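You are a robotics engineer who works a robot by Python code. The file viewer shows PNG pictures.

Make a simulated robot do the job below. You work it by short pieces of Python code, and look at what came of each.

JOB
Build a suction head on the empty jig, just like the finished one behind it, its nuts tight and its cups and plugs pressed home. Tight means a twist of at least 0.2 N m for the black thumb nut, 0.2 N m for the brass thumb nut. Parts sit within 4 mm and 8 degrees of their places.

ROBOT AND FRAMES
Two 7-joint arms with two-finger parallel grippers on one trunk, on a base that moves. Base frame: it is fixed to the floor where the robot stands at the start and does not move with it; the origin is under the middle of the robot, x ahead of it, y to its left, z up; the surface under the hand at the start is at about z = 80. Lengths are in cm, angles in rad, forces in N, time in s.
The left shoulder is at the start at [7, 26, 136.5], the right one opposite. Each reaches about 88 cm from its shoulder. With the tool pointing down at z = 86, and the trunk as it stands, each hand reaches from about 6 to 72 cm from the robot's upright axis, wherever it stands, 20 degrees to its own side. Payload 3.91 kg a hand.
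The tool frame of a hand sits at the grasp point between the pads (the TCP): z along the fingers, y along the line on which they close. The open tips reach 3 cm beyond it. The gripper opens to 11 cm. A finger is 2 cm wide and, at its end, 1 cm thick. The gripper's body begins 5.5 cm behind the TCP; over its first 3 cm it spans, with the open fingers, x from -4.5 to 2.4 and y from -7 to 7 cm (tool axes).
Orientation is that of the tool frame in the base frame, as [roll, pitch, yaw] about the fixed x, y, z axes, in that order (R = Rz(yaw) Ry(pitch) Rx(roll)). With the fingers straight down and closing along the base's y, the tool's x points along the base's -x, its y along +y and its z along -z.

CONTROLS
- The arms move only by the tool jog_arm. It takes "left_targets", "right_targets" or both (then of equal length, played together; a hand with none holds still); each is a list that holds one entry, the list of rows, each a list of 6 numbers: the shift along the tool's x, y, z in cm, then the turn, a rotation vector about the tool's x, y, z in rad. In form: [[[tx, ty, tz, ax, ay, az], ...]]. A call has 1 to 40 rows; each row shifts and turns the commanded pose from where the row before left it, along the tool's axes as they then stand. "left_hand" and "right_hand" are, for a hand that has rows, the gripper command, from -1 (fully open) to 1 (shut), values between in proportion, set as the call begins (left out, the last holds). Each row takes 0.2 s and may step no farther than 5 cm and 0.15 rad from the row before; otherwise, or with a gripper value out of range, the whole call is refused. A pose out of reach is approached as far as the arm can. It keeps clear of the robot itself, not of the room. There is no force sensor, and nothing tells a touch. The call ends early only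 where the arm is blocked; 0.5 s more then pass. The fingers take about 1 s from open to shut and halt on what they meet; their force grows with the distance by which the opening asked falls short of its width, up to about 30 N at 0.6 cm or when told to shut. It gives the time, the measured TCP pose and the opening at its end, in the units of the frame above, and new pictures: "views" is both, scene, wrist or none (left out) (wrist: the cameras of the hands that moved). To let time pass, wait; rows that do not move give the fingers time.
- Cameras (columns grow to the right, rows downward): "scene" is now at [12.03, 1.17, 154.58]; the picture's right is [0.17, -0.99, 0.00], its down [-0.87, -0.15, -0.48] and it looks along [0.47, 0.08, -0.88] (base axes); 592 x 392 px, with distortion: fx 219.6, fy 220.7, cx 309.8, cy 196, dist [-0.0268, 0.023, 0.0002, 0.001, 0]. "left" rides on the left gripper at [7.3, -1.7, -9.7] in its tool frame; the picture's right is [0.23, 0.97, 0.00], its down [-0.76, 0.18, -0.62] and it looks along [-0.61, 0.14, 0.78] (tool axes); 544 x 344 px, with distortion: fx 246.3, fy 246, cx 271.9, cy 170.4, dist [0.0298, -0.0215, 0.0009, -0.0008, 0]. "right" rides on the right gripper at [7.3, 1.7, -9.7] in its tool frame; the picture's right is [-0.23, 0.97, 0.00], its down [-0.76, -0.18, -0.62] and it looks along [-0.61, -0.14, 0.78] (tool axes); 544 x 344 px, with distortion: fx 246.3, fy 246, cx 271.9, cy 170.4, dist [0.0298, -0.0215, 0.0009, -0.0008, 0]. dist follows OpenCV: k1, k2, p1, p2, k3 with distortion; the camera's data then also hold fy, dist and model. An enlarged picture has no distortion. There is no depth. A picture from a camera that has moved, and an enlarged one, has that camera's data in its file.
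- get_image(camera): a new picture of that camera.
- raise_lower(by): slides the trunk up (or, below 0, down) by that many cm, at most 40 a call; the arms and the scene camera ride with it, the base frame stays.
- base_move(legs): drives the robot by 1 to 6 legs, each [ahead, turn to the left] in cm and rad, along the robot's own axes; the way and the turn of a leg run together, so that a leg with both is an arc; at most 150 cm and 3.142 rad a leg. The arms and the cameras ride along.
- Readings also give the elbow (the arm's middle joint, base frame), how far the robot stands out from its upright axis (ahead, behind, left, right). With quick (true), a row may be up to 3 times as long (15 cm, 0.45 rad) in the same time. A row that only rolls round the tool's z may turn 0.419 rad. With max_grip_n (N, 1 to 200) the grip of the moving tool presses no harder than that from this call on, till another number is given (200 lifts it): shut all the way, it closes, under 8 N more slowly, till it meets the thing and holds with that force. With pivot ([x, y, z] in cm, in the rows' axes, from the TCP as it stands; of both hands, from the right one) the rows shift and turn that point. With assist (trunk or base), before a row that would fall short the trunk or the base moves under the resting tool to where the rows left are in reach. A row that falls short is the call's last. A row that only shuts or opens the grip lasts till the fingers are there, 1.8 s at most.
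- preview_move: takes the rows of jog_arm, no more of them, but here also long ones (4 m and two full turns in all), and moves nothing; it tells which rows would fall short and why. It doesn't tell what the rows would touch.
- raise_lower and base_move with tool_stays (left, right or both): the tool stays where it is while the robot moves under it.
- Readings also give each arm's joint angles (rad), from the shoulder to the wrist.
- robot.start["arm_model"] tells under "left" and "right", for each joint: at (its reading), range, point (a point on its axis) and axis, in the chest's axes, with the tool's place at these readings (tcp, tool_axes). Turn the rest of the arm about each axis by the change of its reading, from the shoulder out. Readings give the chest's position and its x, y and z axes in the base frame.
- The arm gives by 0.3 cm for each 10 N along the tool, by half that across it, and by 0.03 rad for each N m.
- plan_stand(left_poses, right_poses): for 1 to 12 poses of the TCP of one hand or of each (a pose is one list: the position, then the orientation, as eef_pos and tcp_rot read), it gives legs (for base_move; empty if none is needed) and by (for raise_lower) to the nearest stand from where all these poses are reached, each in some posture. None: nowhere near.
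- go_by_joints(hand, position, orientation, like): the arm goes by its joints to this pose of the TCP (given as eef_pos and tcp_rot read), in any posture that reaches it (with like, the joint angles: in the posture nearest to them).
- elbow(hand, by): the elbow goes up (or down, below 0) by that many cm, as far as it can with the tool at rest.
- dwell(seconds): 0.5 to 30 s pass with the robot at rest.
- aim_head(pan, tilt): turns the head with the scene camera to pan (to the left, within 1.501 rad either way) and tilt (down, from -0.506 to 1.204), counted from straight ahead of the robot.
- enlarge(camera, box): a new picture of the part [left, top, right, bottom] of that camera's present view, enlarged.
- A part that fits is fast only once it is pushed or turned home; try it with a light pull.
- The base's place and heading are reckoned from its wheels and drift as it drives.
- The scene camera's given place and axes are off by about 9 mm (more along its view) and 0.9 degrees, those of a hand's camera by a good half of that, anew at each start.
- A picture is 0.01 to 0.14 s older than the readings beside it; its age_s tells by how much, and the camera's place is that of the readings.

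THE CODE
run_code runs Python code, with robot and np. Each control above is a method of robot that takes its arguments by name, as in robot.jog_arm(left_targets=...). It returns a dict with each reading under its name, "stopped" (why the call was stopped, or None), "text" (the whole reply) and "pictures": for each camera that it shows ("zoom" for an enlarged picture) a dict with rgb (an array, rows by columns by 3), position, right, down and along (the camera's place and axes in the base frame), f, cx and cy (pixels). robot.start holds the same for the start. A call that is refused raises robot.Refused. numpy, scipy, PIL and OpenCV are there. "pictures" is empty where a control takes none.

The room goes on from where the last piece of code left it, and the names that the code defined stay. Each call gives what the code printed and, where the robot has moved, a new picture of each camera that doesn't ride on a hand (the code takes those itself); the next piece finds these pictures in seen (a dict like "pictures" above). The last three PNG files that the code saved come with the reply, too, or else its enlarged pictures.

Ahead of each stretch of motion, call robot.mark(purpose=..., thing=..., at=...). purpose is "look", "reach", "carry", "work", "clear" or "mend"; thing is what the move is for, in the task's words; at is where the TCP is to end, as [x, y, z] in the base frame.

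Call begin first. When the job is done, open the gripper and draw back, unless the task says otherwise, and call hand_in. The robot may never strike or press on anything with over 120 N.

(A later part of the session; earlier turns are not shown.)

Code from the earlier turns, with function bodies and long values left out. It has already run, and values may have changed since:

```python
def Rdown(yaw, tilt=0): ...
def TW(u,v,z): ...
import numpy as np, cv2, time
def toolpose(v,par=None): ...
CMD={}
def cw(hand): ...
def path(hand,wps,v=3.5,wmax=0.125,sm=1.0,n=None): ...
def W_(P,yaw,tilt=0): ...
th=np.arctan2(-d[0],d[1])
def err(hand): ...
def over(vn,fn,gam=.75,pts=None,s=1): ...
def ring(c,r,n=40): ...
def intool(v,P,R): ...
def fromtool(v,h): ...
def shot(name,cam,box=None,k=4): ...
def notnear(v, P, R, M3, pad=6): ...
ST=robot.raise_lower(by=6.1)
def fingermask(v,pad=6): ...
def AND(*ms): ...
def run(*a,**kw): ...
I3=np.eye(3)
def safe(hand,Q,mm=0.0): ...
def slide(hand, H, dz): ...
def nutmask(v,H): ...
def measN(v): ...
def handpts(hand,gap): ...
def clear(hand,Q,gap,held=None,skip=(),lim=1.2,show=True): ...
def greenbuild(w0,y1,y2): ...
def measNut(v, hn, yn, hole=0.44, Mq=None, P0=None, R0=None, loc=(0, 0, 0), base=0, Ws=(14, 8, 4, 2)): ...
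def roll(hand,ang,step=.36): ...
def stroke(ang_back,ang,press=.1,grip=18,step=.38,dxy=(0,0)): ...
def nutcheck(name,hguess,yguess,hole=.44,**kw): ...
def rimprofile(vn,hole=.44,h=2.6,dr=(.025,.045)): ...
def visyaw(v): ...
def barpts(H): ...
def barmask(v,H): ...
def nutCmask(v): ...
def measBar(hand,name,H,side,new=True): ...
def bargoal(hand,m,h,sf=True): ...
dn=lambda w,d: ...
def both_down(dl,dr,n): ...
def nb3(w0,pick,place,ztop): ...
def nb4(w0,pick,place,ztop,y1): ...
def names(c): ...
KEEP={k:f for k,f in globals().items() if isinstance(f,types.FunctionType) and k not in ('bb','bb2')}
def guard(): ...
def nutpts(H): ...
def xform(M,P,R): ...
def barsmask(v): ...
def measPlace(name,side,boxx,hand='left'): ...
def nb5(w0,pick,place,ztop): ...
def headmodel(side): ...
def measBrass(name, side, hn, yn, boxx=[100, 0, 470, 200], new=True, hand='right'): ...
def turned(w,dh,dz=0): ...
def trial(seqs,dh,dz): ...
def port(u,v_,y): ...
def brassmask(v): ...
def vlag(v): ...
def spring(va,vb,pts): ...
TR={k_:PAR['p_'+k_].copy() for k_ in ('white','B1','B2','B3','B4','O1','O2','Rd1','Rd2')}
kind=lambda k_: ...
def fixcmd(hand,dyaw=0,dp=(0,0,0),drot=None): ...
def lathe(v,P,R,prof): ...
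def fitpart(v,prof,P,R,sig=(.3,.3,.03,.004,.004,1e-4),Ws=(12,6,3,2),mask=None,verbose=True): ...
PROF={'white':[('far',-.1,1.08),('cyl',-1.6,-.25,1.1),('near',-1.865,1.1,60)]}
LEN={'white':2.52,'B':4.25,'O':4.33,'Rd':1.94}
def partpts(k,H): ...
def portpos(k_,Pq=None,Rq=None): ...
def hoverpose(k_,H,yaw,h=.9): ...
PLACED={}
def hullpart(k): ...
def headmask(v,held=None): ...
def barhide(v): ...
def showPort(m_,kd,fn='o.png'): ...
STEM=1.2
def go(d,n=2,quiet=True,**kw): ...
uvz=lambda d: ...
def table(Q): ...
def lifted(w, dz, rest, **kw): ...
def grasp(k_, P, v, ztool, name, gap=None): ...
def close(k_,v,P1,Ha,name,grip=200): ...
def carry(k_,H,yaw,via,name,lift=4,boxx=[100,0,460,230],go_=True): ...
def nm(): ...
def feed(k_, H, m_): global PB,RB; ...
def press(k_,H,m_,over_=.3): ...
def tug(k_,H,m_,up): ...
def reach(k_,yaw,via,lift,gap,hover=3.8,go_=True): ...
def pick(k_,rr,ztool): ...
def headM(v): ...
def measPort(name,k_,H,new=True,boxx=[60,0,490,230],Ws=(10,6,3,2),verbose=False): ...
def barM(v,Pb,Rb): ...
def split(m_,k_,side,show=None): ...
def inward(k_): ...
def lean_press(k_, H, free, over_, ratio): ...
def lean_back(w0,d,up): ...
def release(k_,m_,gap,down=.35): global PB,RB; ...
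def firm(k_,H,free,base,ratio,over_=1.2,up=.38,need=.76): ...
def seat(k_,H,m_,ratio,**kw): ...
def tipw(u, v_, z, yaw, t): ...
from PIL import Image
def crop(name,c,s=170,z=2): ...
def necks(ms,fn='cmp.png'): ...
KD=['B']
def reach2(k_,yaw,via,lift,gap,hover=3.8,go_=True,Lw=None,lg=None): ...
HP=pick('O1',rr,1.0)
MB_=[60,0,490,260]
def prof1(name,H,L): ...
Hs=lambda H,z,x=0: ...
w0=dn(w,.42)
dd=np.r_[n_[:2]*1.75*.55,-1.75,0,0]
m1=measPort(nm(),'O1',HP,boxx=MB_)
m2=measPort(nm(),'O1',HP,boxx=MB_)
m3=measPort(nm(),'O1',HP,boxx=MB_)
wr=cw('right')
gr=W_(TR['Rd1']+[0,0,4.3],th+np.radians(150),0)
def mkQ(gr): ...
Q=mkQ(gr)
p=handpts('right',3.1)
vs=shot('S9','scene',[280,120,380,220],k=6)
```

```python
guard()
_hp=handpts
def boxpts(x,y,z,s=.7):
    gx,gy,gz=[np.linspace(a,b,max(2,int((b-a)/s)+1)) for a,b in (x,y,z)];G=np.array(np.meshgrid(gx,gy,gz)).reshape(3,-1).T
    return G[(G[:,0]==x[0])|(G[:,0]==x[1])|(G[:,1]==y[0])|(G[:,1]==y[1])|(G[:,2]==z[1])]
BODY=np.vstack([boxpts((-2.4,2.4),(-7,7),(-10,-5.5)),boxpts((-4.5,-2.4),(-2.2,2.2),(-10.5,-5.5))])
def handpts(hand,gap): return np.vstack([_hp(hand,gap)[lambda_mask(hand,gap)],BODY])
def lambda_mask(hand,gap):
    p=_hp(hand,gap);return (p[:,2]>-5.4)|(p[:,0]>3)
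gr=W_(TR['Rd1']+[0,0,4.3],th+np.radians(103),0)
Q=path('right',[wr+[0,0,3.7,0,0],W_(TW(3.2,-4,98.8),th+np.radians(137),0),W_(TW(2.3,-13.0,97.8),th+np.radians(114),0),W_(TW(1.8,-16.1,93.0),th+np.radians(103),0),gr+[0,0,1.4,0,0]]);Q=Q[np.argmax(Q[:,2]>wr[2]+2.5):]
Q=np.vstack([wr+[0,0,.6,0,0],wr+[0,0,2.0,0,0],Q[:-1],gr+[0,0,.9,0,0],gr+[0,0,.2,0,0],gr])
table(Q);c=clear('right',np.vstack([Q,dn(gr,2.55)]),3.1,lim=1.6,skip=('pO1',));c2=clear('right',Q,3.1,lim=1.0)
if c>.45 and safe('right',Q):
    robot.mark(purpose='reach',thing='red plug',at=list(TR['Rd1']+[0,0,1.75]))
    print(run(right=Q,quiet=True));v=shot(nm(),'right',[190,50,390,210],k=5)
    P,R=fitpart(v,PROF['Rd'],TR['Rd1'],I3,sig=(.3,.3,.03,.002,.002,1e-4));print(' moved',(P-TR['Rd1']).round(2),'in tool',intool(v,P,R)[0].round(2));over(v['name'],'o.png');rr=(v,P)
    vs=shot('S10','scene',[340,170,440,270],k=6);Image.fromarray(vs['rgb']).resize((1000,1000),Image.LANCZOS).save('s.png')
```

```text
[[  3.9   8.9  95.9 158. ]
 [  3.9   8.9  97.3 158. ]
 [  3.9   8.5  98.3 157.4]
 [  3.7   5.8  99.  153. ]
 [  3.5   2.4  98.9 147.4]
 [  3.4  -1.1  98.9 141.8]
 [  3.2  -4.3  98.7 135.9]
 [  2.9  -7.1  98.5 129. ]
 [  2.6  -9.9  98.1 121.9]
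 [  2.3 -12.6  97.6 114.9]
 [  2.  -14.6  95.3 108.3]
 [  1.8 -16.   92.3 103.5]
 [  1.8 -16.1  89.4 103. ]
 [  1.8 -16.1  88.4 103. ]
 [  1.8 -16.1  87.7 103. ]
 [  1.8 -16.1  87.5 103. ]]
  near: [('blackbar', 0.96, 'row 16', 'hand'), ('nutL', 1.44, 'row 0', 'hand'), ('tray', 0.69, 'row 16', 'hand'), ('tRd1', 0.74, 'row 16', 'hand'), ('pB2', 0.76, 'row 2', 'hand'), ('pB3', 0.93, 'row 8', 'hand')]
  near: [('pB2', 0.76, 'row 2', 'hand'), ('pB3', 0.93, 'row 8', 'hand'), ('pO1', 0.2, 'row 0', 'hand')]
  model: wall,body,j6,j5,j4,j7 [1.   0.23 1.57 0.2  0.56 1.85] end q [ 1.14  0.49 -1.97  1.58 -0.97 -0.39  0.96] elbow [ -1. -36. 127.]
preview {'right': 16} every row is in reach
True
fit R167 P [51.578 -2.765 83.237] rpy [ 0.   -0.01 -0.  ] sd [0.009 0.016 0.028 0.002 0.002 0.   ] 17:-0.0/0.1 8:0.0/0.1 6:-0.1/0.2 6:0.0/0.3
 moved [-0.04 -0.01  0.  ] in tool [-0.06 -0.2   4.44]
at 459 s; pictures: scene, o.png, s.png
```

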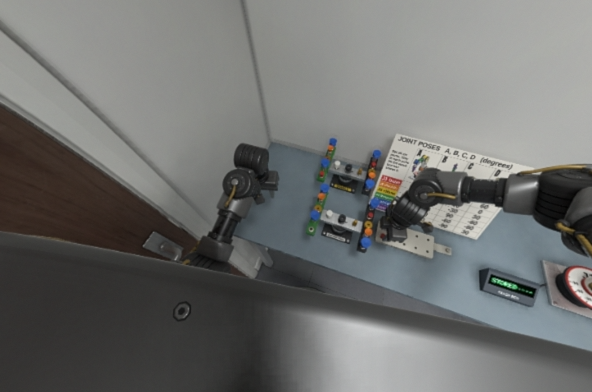

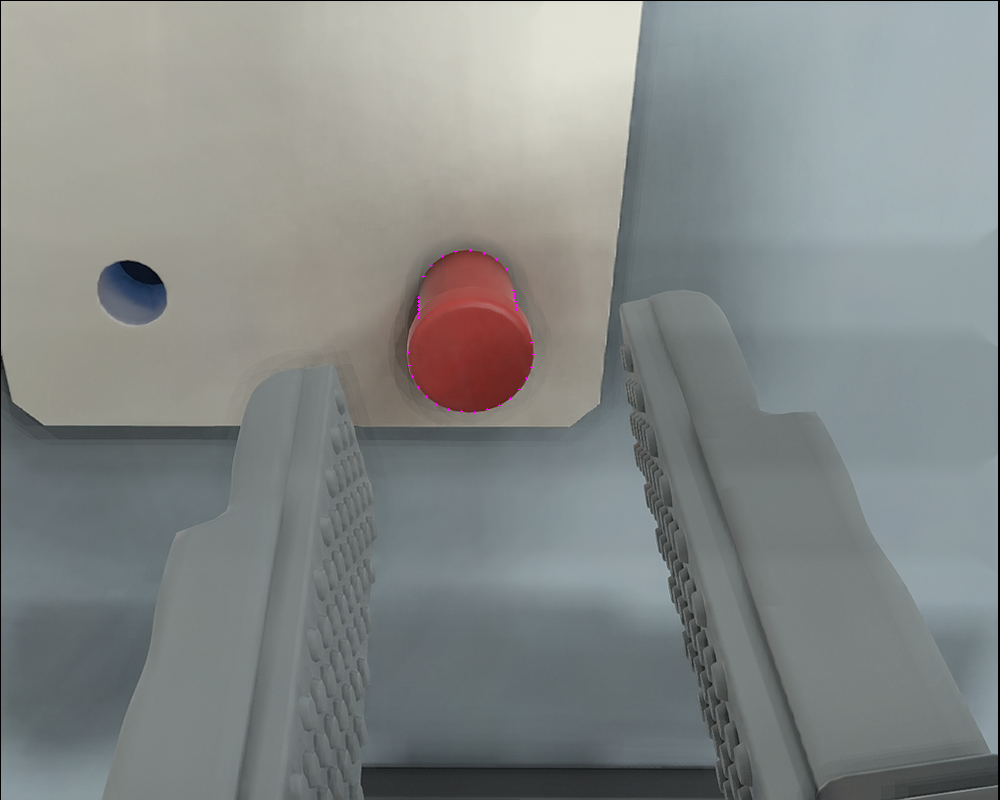

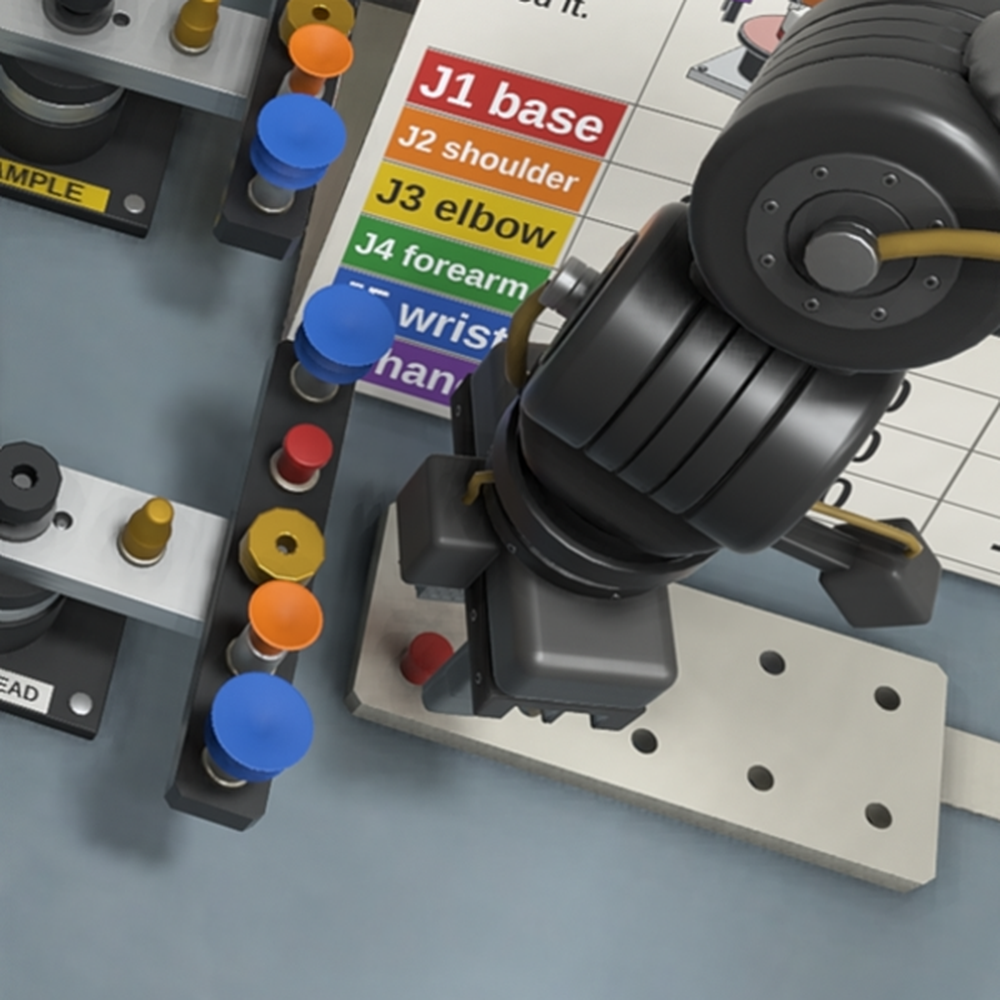

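```python
guard()
HP=pick('Rd1',rr,1.9)
via=[W_(TW(.8,-13.5,100.0),th+np.radians(112),0),W_(TW(-2.2,-6,100.6),th+np.radians(128),0),W_(TW(-7.0,4,98.6),th+np.radians(153),0)]
mq=carry('Rd1',HP,158,via,nm(),lift=9,go_=False)
```

```text
fit R168a P [51.558 -2.832 83.233] rpy [0.01 0.01 0.  ] sd [0.01  0.017 0.027 0.003 0.003 0.   ] 17:0.1/0.2 8:0.2/0.3 6:0.1/0.2 6:-0.1/0.1
 before closing [0.0708 0.0668 1.9198]
fit R168b P [51.615 -2.785 83.235] rpy [-0.11  0.14 -0.  ] sd [0.016 0.022 0.028 0.009 0.009 0.   ] 9:-0.0/0.6 8:-0.2/0.3 6:-0.0/0.4 6:-0.1/0.3
 held [0.0151 0.0182 1.878 ] [-0.12 -0.09] gap 1.43
  near: [('green', 0.95, 'row 16', 'held'), ('blackbar', 0.96, 'row 0', 'hand'), ('pB1', 0.87, 'row 13', 'hand'), ('pO2', 1.26, 'row 8', 'held')]
  model: wall,body,j6,j5,j4,j7 [1.   0.22 1.58 0.13 0.43 1.77] end q [ 1.29 -0.15 -1.98  1.56 -1.2  -0.27  0.67] elbow [  0. -12. 131.]
preview {'right': 17} every row is in reach
[[  1.9 -16.   85.4 103. ]
 [  1.9 -16.   86.6 103. ]
 [  1.9 -16.   88.3 103. ]
 [  1.9 -16.   91.7 103. ]
 [  1.7 -15.5  95.  104.8]
 [  1.1 -14.2  98.1 109.3]
 [  0.3 -12.2 100.  114.8]
 [ -1.   -9.  100.4 121.5]
 [ -2.3  -5.9 100.5 128.3]
 [ -3.6  -3.1 100.  135.3]
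 [ -4.9  -0.3  99.5 142.2]
 [ -6.3   2.5  98.9 149.2]
 [ -7.    5.5  98.3 154.5]
 [ -7.1   8.3  97.7 157.5]
 [ -7.1   8.8  97.2 158. ]
 [ -7.1   8.8  96.5 158. ]
 [ -7.1   8.8  96.1 158. ]]
at 461 s; pictures: scene, o2.png
```

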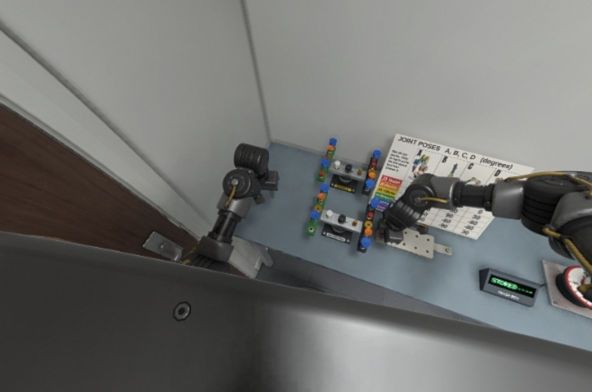

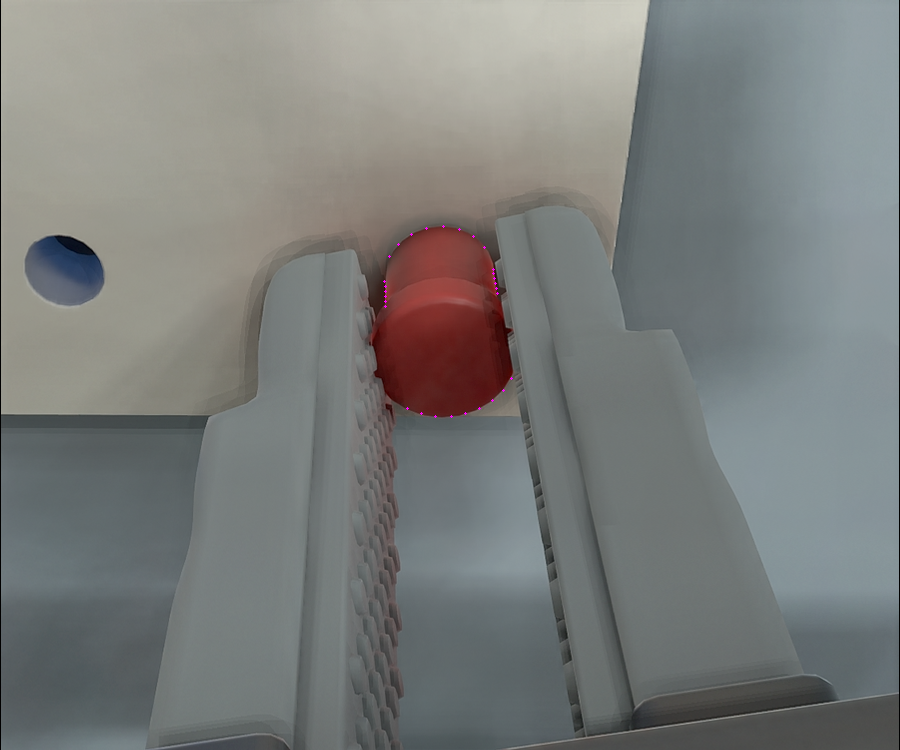

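```python
guard()
KD[0]='Rd';MB_=[100,0,520,230]
mq=carry('Rd1',HP,156,via,nm(),lift=9,boxx=MB_)
```

```text
near: [('green', 0.95, 'row 16', 'held'), ('blackbar', 0.96, 'row 0', 'hand'), ('pB1', 0.83, 'row 14', 'hand'), ('pO2', 1.26, 'row 8', 'held')]
  model: wall,body,j6,j5,j4,j7 [1.   0.23 1.58 0.13 0.43 1.77] end q [ 1.29 -0.14 -1.97  1.56 -1.21 -0.27  0.7 ] elbow [  0. -12. 131.]
preview {'right': 17} every row is in reach
 in hand [0.009 0.014 1.878] (was [0.015 0.018 1.878] ) tilt [-0.12 -0.22]
 head [45.73 12.23 88.08] yaw 105.27 tilt u,v [0. 0.] | tip rel port (u,v,z) [-0.278  0.017  1.049] part tilt rel head [-0.24  0.22] | err [-0.28 -0.04  0.15]
at 465 s; pictures: scene, o.png
```

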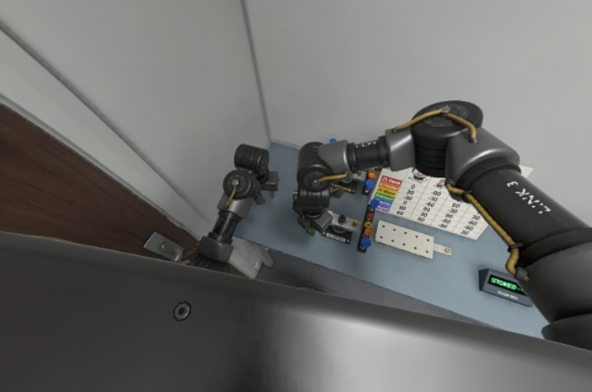

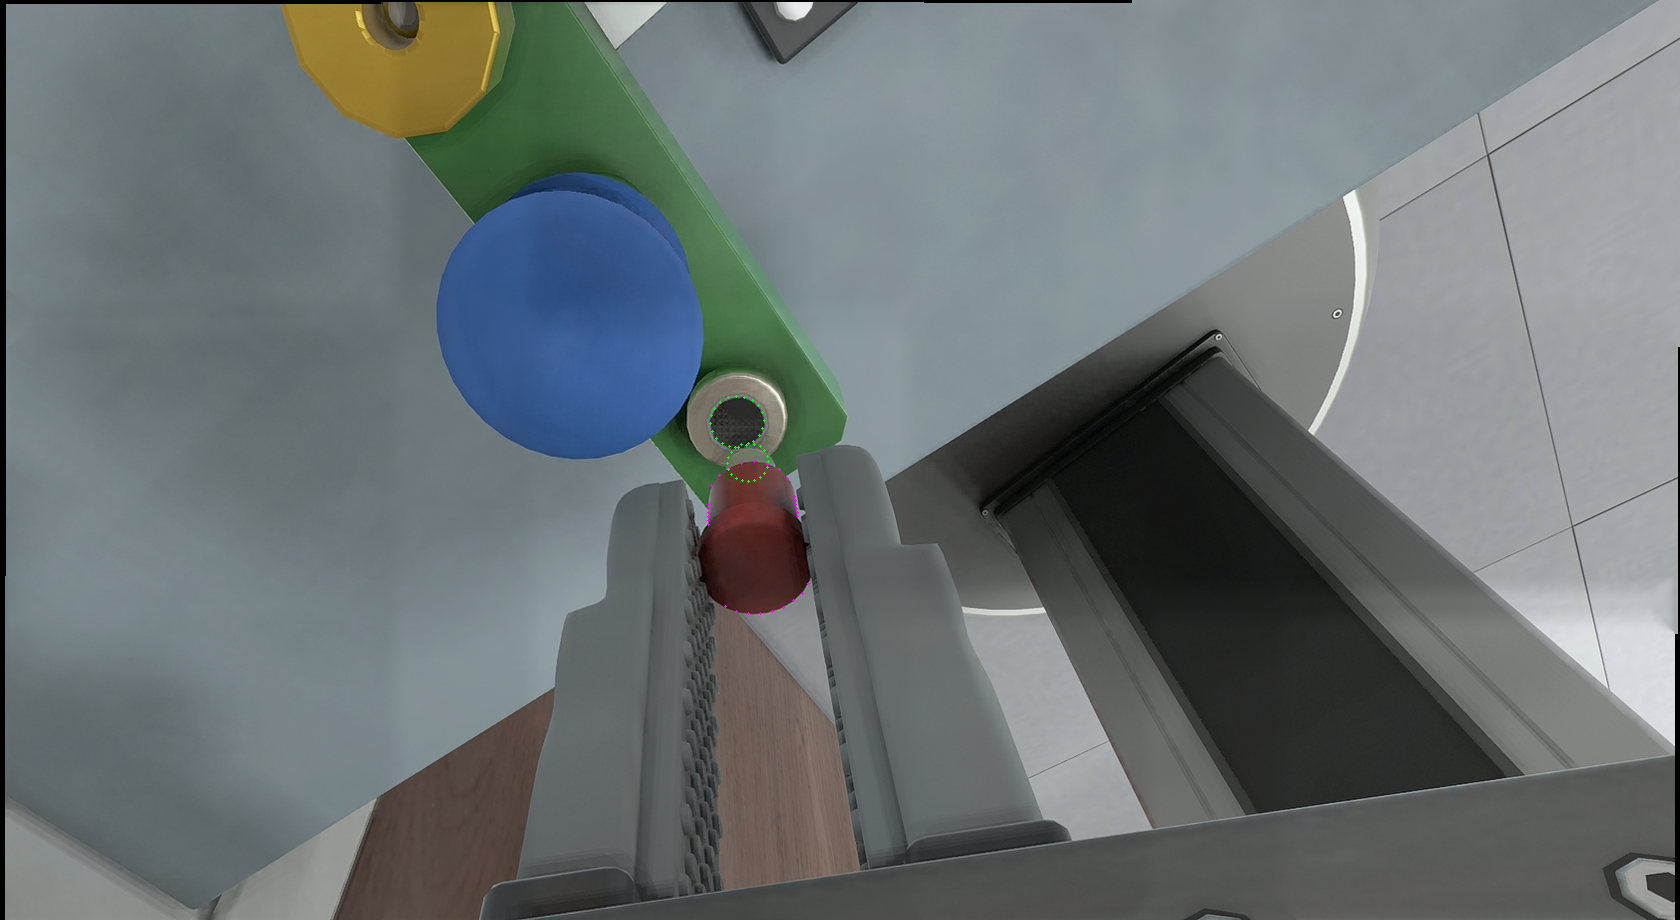

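```python
guard()
PL_all=dict(PLACED)
def headmask(v,held=None):
    ms=[fingermask(v)]
    Pc=toolpose(v)[0]
    for k_ in PLACED:
        if k_ in ('B1',): ms.append(notnear(v,portpos(k_)+[0,0,LEN[kind(k_)]],I3,hullpart(kind(k_)),6))
    ms.append(notnear(v,TW(0,8.8,91.8),I3,np.vstack([ring([0,0,0],1.36,12),ring([0,0,-1.2],1.36,12)]),6))
    if held is not None:
        P,R=fromtool(v,held[1]);ms.append(notnear(v,P,R,np.vstack([hullpart(held[0]),ring([0,0,-LEN[held[0]]-STEM],.42,8)]),5))
    return AND(*ms)
_headM=headM
def headM(v):
    M=_headM(v);return M
M=_headM(mq['v']);print(len(M));print([ (list(e.keys()),np.round(e.get('c',e.get('a',0)),1)) for e in M])
mq=measPort(mq['v']['name'],'Rd1',HP,new=False,verbose=True);showPort(mq,'Rd')
```

```text
27
[(['c', 'r', 'w'], array([-1.8,  0. ,  0. ])), (['c', 'r'], array([-4.6,  0. ,  0.5])), (['c', 'r'], array([4.6, 0. , 0.5])), (['a', 'b', 'n', 'w'], array([0.2, 2. , 0. ])), (['a', 'b', 'n', 'w'], array([ 0.2, -2. ,  0. ])), (['a', 'b', 'n', 'w'], array([-0.2,  2. ,  0. ])), (['a', 'b', 'n', 'w'], array([-0.2, -2. ,  0. ])), (['c', 'r'], array([8.8, 7.2, 2.1])), (['c', 'r'], array([8.8, 3.6, 2.1])), (['c', 'r'], array([ 8.8, -3.6,  2.1])), (['c', 'r'], array([ 8.8, -7.2,  2.1])), (['a', 'b', 'n', 'w'], array([10.3,  8. ,  1.6])), (['a', 'b', 'n', 'w'], array([7.3, 8. , 1.6])), (['c', 'r'], array([-8.9,  7.2,  2.1])), (['c', 'r'], array([-8.8,  3.6,  2.1])), (['c', 'r'], array([-8.8, -3.6,  2.1])), (['c', 'r'], array([-8.7, -7.2,  2.1])), (['a', 'b', 'n', 'w'], array([-7.4,  8. ,  1.6])), (['a', 'b', 'n', 'w'], array([-10.3,   8. ,   1.6])), (['a', 'b', 'n', 'w'], array([ 7.8, -8.7,  1.6])), (['a', 'b', 'n', 'w'], array([7.8, 8.7, 1.6])), (['a', 'b', 'n', 'w'], array([7.3, 8. , 0. ])), (['a', 'b', 'n', 'w'], array([ 7.3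, -2.4,  0. ])), (['a', 'b', 'n', 'w'], array([-9.7, -8.7,  1.6])), (['a', 'b', 'n', 'w'], array([-7.4,  8. ,  0. ])), (['a', 'b', 'n', 'w'], array([-7.3, -2.4,  0. ])), (['a', 'b', 'n', 'w'], array([-9.9,  8.7,  1.6]))]
 in hand [0.009 0.014 1.878] (was [0.015 0.018 1.878] ) tilt [-0.12 -0.22]
fit R170 P [45.7   12.219 88.097] rpy [ -0.01  -0.05 105.18] sd [0.04  0.022 0.079 0.006 0.008 0.003] 0:0.0/0.0 0:0.0/0.0 0:0.0/0.0 6:1.6/1.6 0:0.0/0.0 0:0.0/0.0 0:0.0/0.0 18:0.0/0.2 0:0.0/0.0 0:0.0/0.0 0:0.0/0.0 6:0.4/0.4 26:0.1/0.2 0:0.0/0.0 0:0.0/0.0 0:0.0/0.0 0:0.0/0.0 0:0.0/0.0 0:0.0/0.0 0:0.0/0.0 0:0.0/0.0 44:0.1/0.2 0:0.0/0.0 0:0.0/0.0 0:0.0/0.0 0:0.0/0.0 0:0.0/0.0
 head [45.7  12.22 88.1 ] yaw 105.18 tilt u,v [-0.01 -0.05] | tip rel port (u,v,z) [-0.264  0.007  1.026] part tilt rel head [-0.23  0.27] | err [-0.28 -0.04  0.15]
at 465 s; pictures: o.png
```

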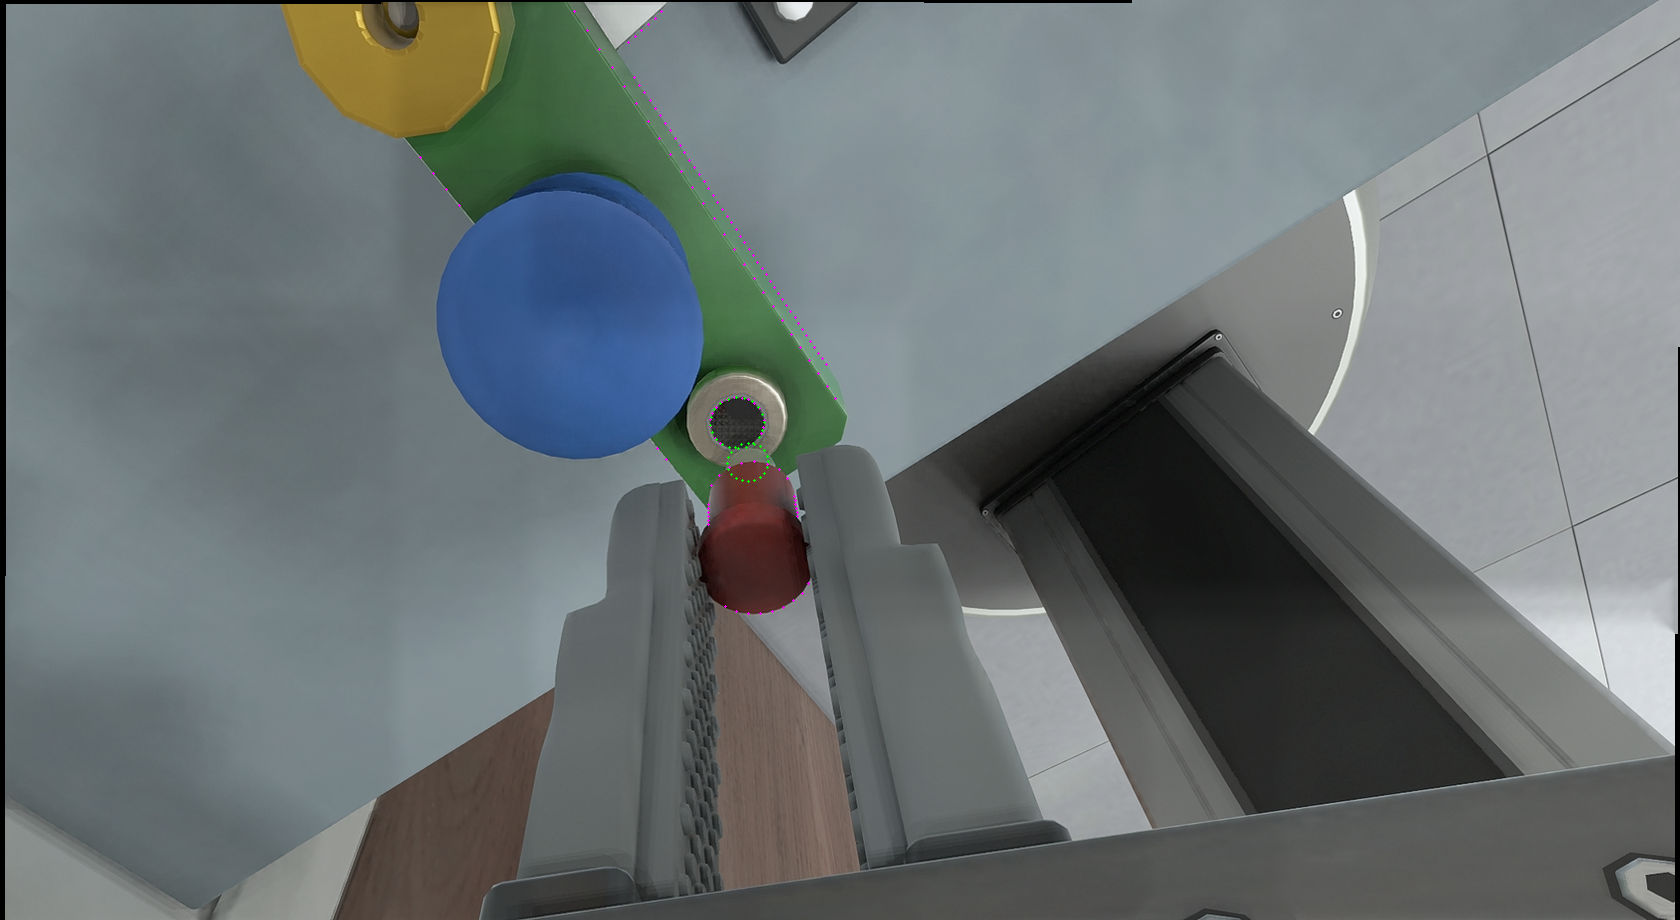

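```python
guard()
for k in ('headmask','handpts','headM'):
    if k in KEEP: print(k,'in KEEP')
mq=feed('Rd1',HP,mq);showPort(mq,'Rd')
```

```text
handpts in KEEP
 in hand [0.01  0.013 1.877] (was [0.015 0.018 1.878] ) tilt [-0.12 -0.24]
 head [45.78 12.29 88.18] yaw 105.28 tilt u,v [ 0.03 -0.14] | tip rel port (u,v,z) [-0.096 -0.078  0.043] part tilt rel head [-0.29  0.47] | err [-0.28 -0.1   0.1 ]
 in hand [0.01  0.013 1.877] (was [0.015 0.018 1.878] ) tilt [-0.12 -0.23]
 head [45.79 12.21 88.1 ] yaw 105.17 tilt u,v [-0.    0.01] | tip rel port (u,v,z) [-0.003 -0.173 -0.128] part tilt rel head [-0.25  0.26] | err [-0.04 -0.18  0.04]
 in hand [0.009 0.014 1.878] (was [0.015 0.018 1.878] ) tilt [-0.11 -0.23]
 head [45.8  12.27 88.09] yaw 105.18 tilt u,v [-0.    0.04] | tip rel port (u,v,z) [ 0.011 -0.017 -0.151] part tilt rel head [-0.23  0.24] | err [-0.08 -0.13  0.14]
at 468 s; pictures: scene, o.png
```

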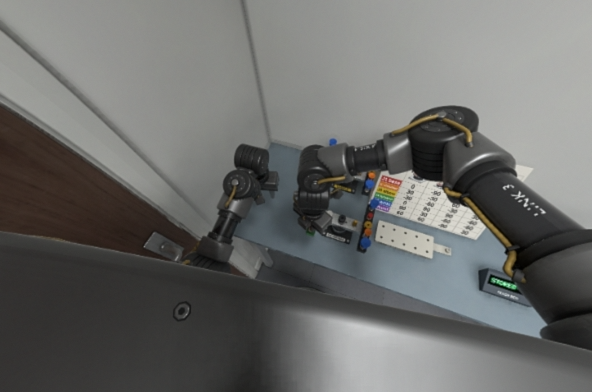

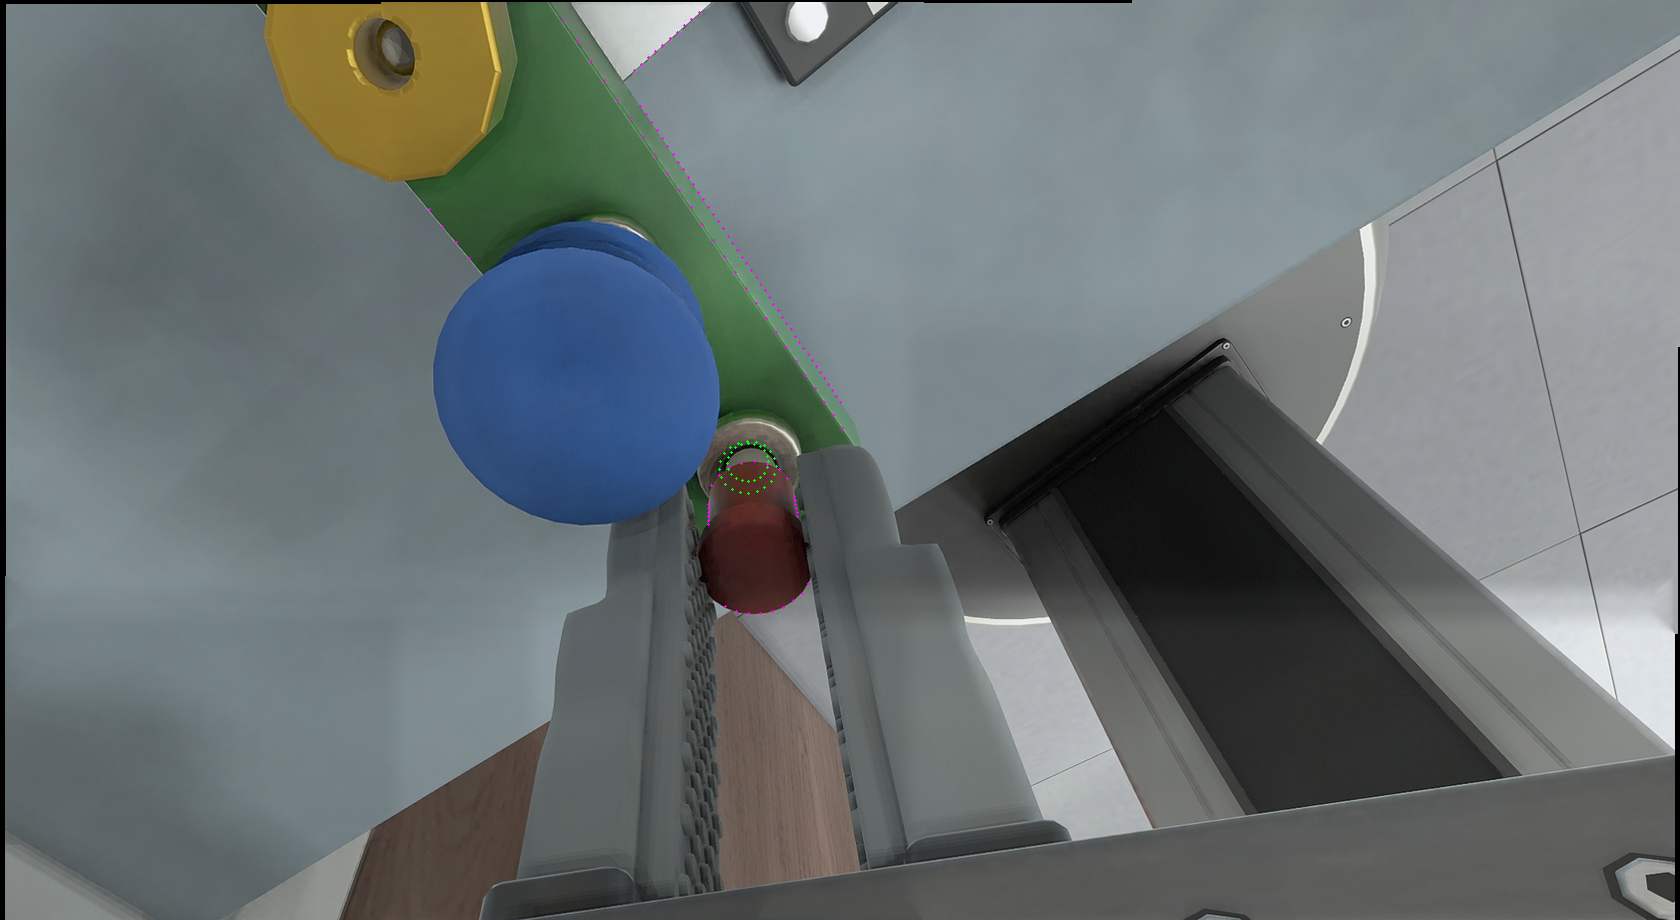

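```python
guard()
w=cw('right');w0=dn(w,1.12);dd=np.r_[uvz([.42,-.72,-1.45]),0,0]
robot.mark(purpose='work',thing='red plug (press home)',at=list(w0[:3]))
Q=np.array([dn(w,.5),w0,w0+dd*.35,w0+dd*.7,w0+dd,w0+dd]);print(safe('right',Q))
run(right=Q,quiet=True);print(ST['stopped'],err('right'))
v=shot(nm(),'right',MB_,k=4)
Pf,Rf=fitpart(v,PROF['Rd'],*fromtool(v,HP),sig=(.1,.04,.3,.02,.02,1e-4));H1=intool(v,Pf,Rf);print(H1[0],np.degrees(H1[1][:2,2]))
m1=measPort(v['name'],'Rd1',H1,new=False);showPort(m1,'Rd')
vs=shot('S11','scene',[290,180,390,260],k=6);Image.fromarray(vs['rgb']).resize((1000,800),Image.LANCZOS).save('s.png')
```

```text
model: wall,body,j6,j5,j4,j7 [1.   0.2  1.69 0.24 0.85 2.24] end q [ 1.25 -0.15 -2.06  1.47 -1.1  -0.27  0.62] elbow [ -0. -12. 130.]
preview {'right': 6} every row is in reach
True
None [-1.1009  0.6047  0.7726]
fit R174 P [36.149 19.151 91.301] rpy [ 0.27 -0.25 53.63] sd [0.064 0.027 0.099 0.016 0.017 0.   ] 10:-0.1/1.2 8:-1.5/1.5 6:0.6/0.6 6:-0.0/1.6
[0.0062 0.0236 1.846 ] [-0.1916 -0.5161]
 in hand [0.005 0.022 1.846] (was [0.006 0.024 1.846] ) tilt [-0.21 -0.6 ]
 head [45.89 12.42 88.11] yaw 106.08 tilt u,v [-0.03 -0.03] | tip rel port (u,v,z) [-0.296  0.387 -2.015] part tilt rel head [ 0.02 -0.26] | err [-1.1   0.6   0.77]
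at 469 s; pictures: scene, o.png, s.png
```

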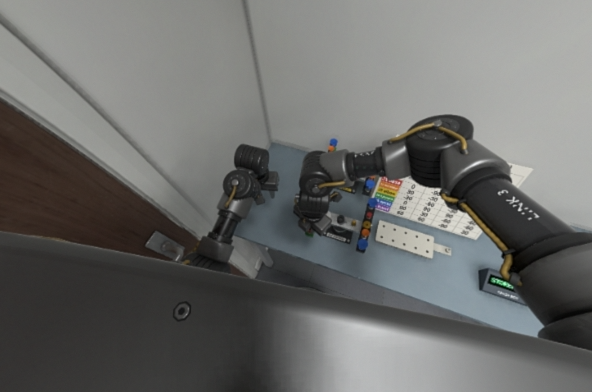

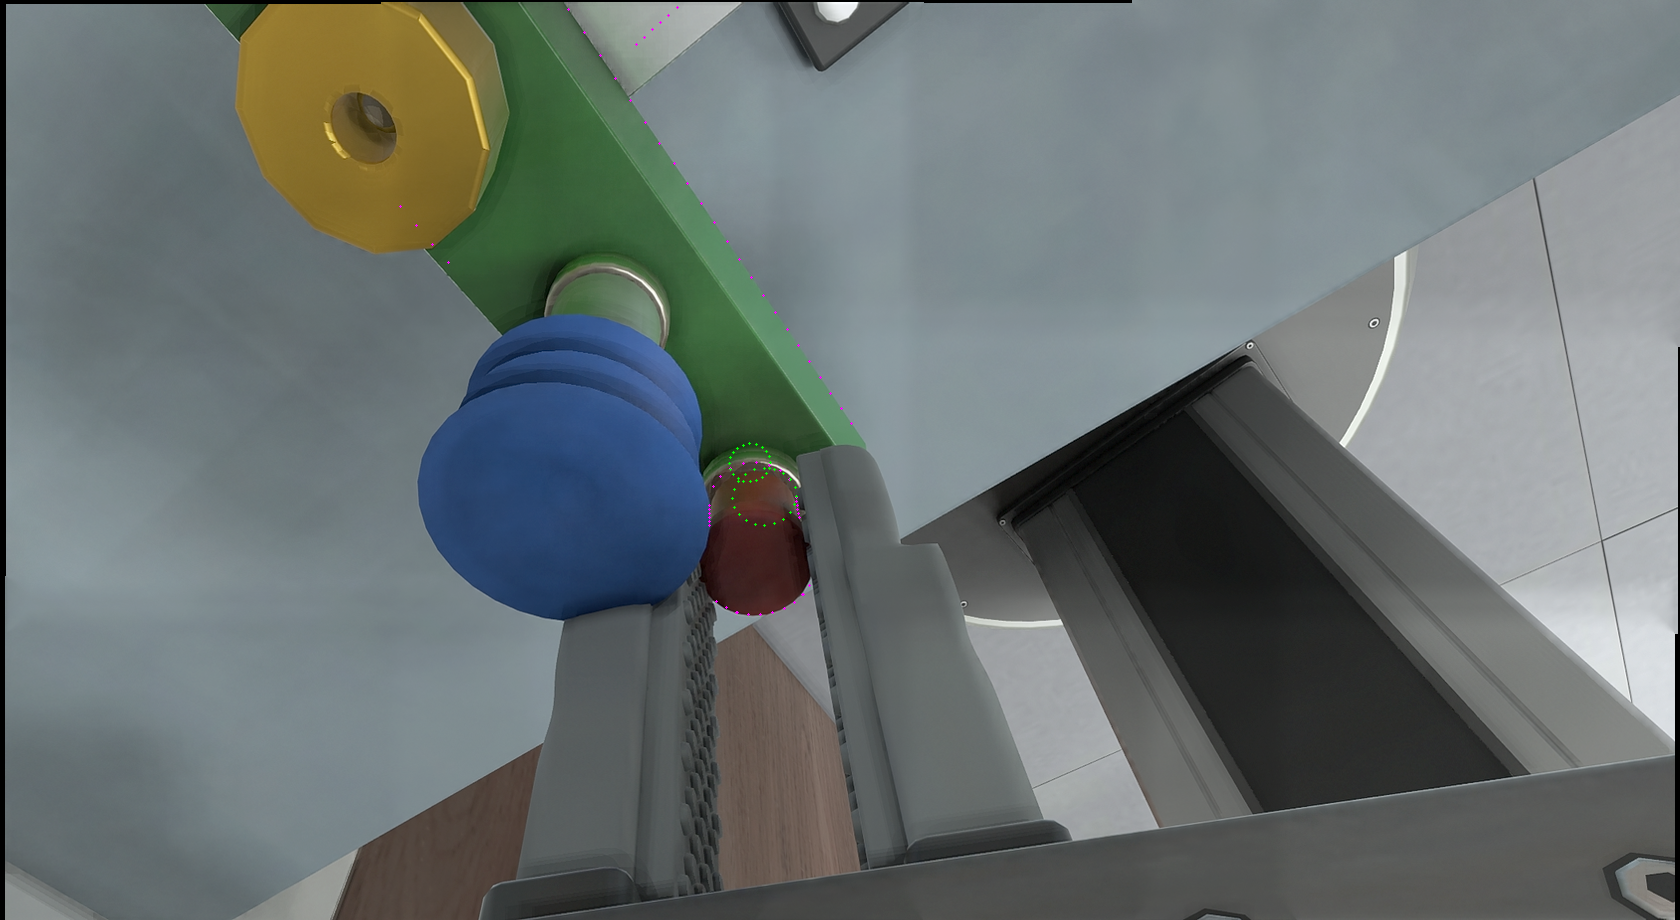

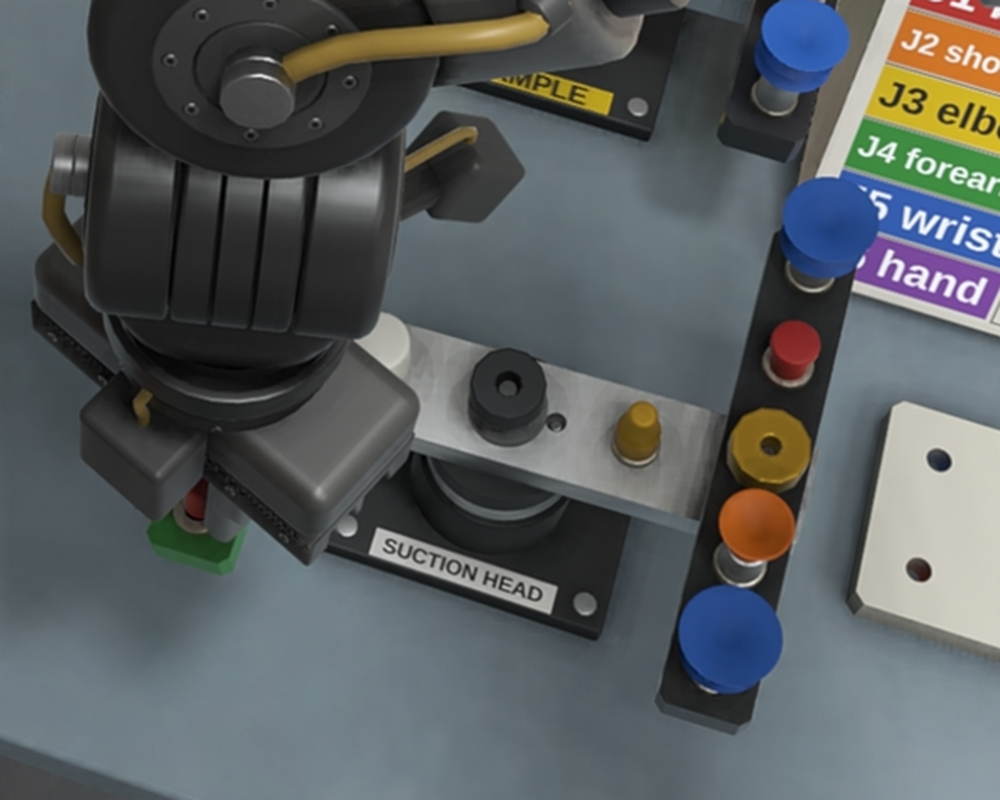

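```python
guard()
run(right=np.array([w0+dd*.62,w0+dd*.28,w0+dd*.06,w0]),quiet=True)
m2=measPort(nm(),'Rd1',H1,boxx=MB_)
go([0,0,.28],n=2)
m3=measPort(nm(),'Rd1',H1,boxx=MB_);necks([m1,m2,m3]);showPort(m3,'Rd')
for x in (m1,m2,m3): print(x['P'].round(2),toolpose(x['v'])[0].round(2),x['v']['cmd'][:3].round(2))
```

```text
in hand [-0.007  0.041  1.846] (was [0.006 0.024 1.846] ) tilt [-0.19 -0.59]
 head [45.51 12.34 88.09] yaw 105.85 tilt u,v [-0.03  0.36] | tip rel port (u,v,z) [ 0.2   -0.112 -1.209] part tilt rel head [-0.33  0.24] | err [-0.31 -0.23  0.04]
 in hand [ 0.004 -0.011  1.845] (was [0.006 0.024 1.846] ) tilt [-0.26 -0.61]
 head [45.76 12.3  88.07] yaw 105.81 tilt u,v [-0.03  0.5 ] | tip rel port (u,v,z) [ 0.256 -0.111 -1.026] part tilt rel head [-0.45  0.45] | err [-0.06 -0.22 -0.04]
[36.15 19.15 91.3 ] [36.15 19.15 93.15] [37.24 18.52 92.33]
[36.38 18.82 92.03] [36.38 18.86 93.88] [36.64 19.1  93.78]
[36.67 18.82 92.18] [36.65 18.82 94.02] [36.64 19.1  94.06]
at 471 s; pictures: scene, cmp.png, o.png
```

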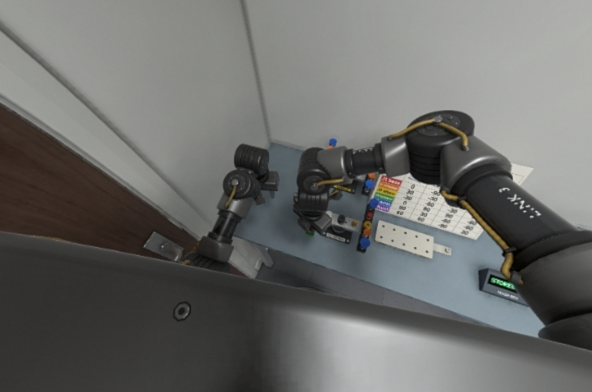

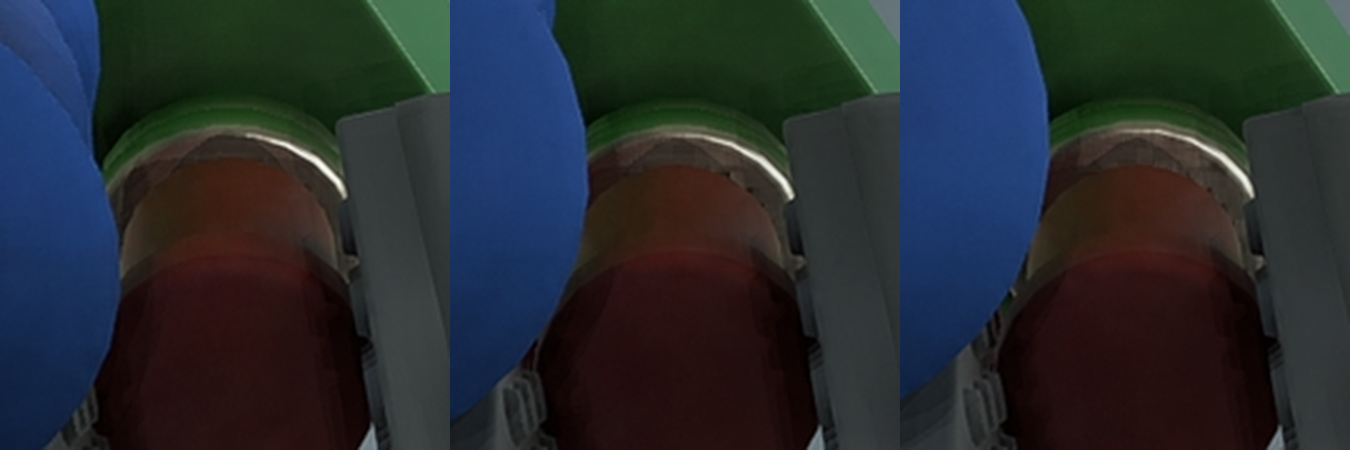

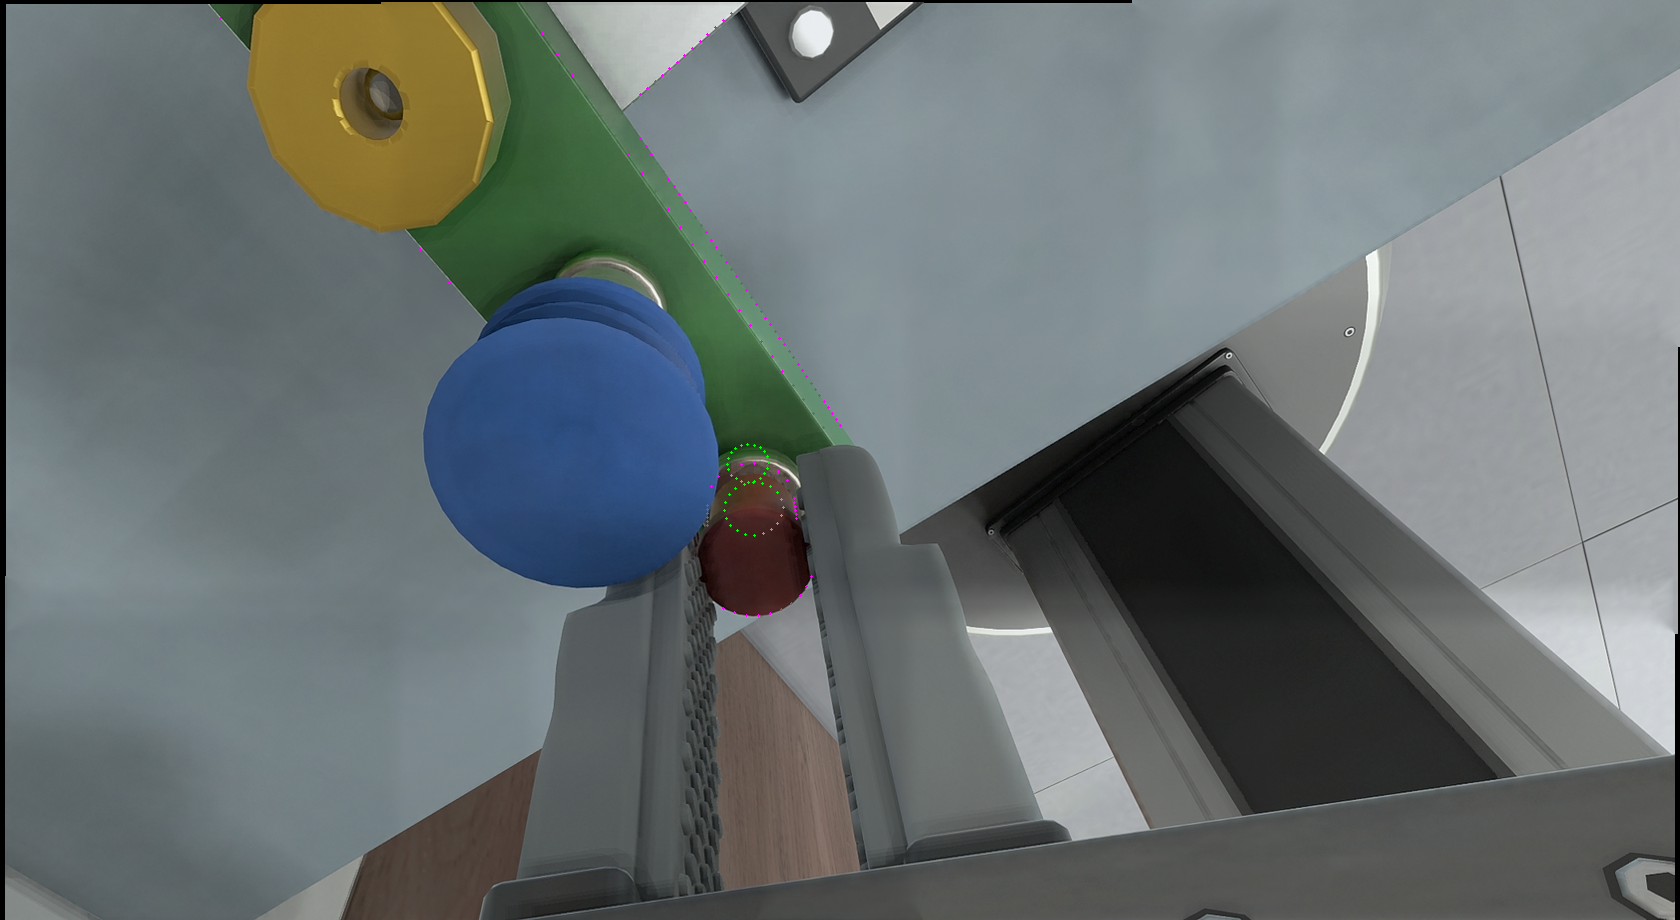

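```python
guard()
go([0,0,.2],n=2)
m4=measPort(nm(),'Rd1',H1,boxx=MB_);necks([m2,m3,m4]);showPort(m4,'Rd')
for x in (m2,m3,m4): print(x['P'].round(2),toolpose(x['v'])[0].round(2),x['v']['cmd'][:3].round(2))
```

```text
in hand [-0.    -0.014  1.847] (was [0.006 0.024 1.846] ) tilt [-0.14 -0.54]
 head [45.66 12.23 88.08] yaw 105.12 tilt u,v [0.   0.26] | tip rel port (u,v,z) [ 0.183 -0.101 -0.797] part tilt rel head [-0.34  0.61] | err [-0.08 -0.22  0.  ]
[36.38 18.82 92.03] [36.38 18.86 93.88] [36.64 19.1  93.78]
[36.67 18.82 92.18] [36.65 18.82 94.02] [36.64 19.1  94.06]
[36.59 18.85 92.45] [36.57 18.84 94.3 ] [36.64 19.1  94.26]
at 472 s; pictures: scene, cmp.png, o.png
```

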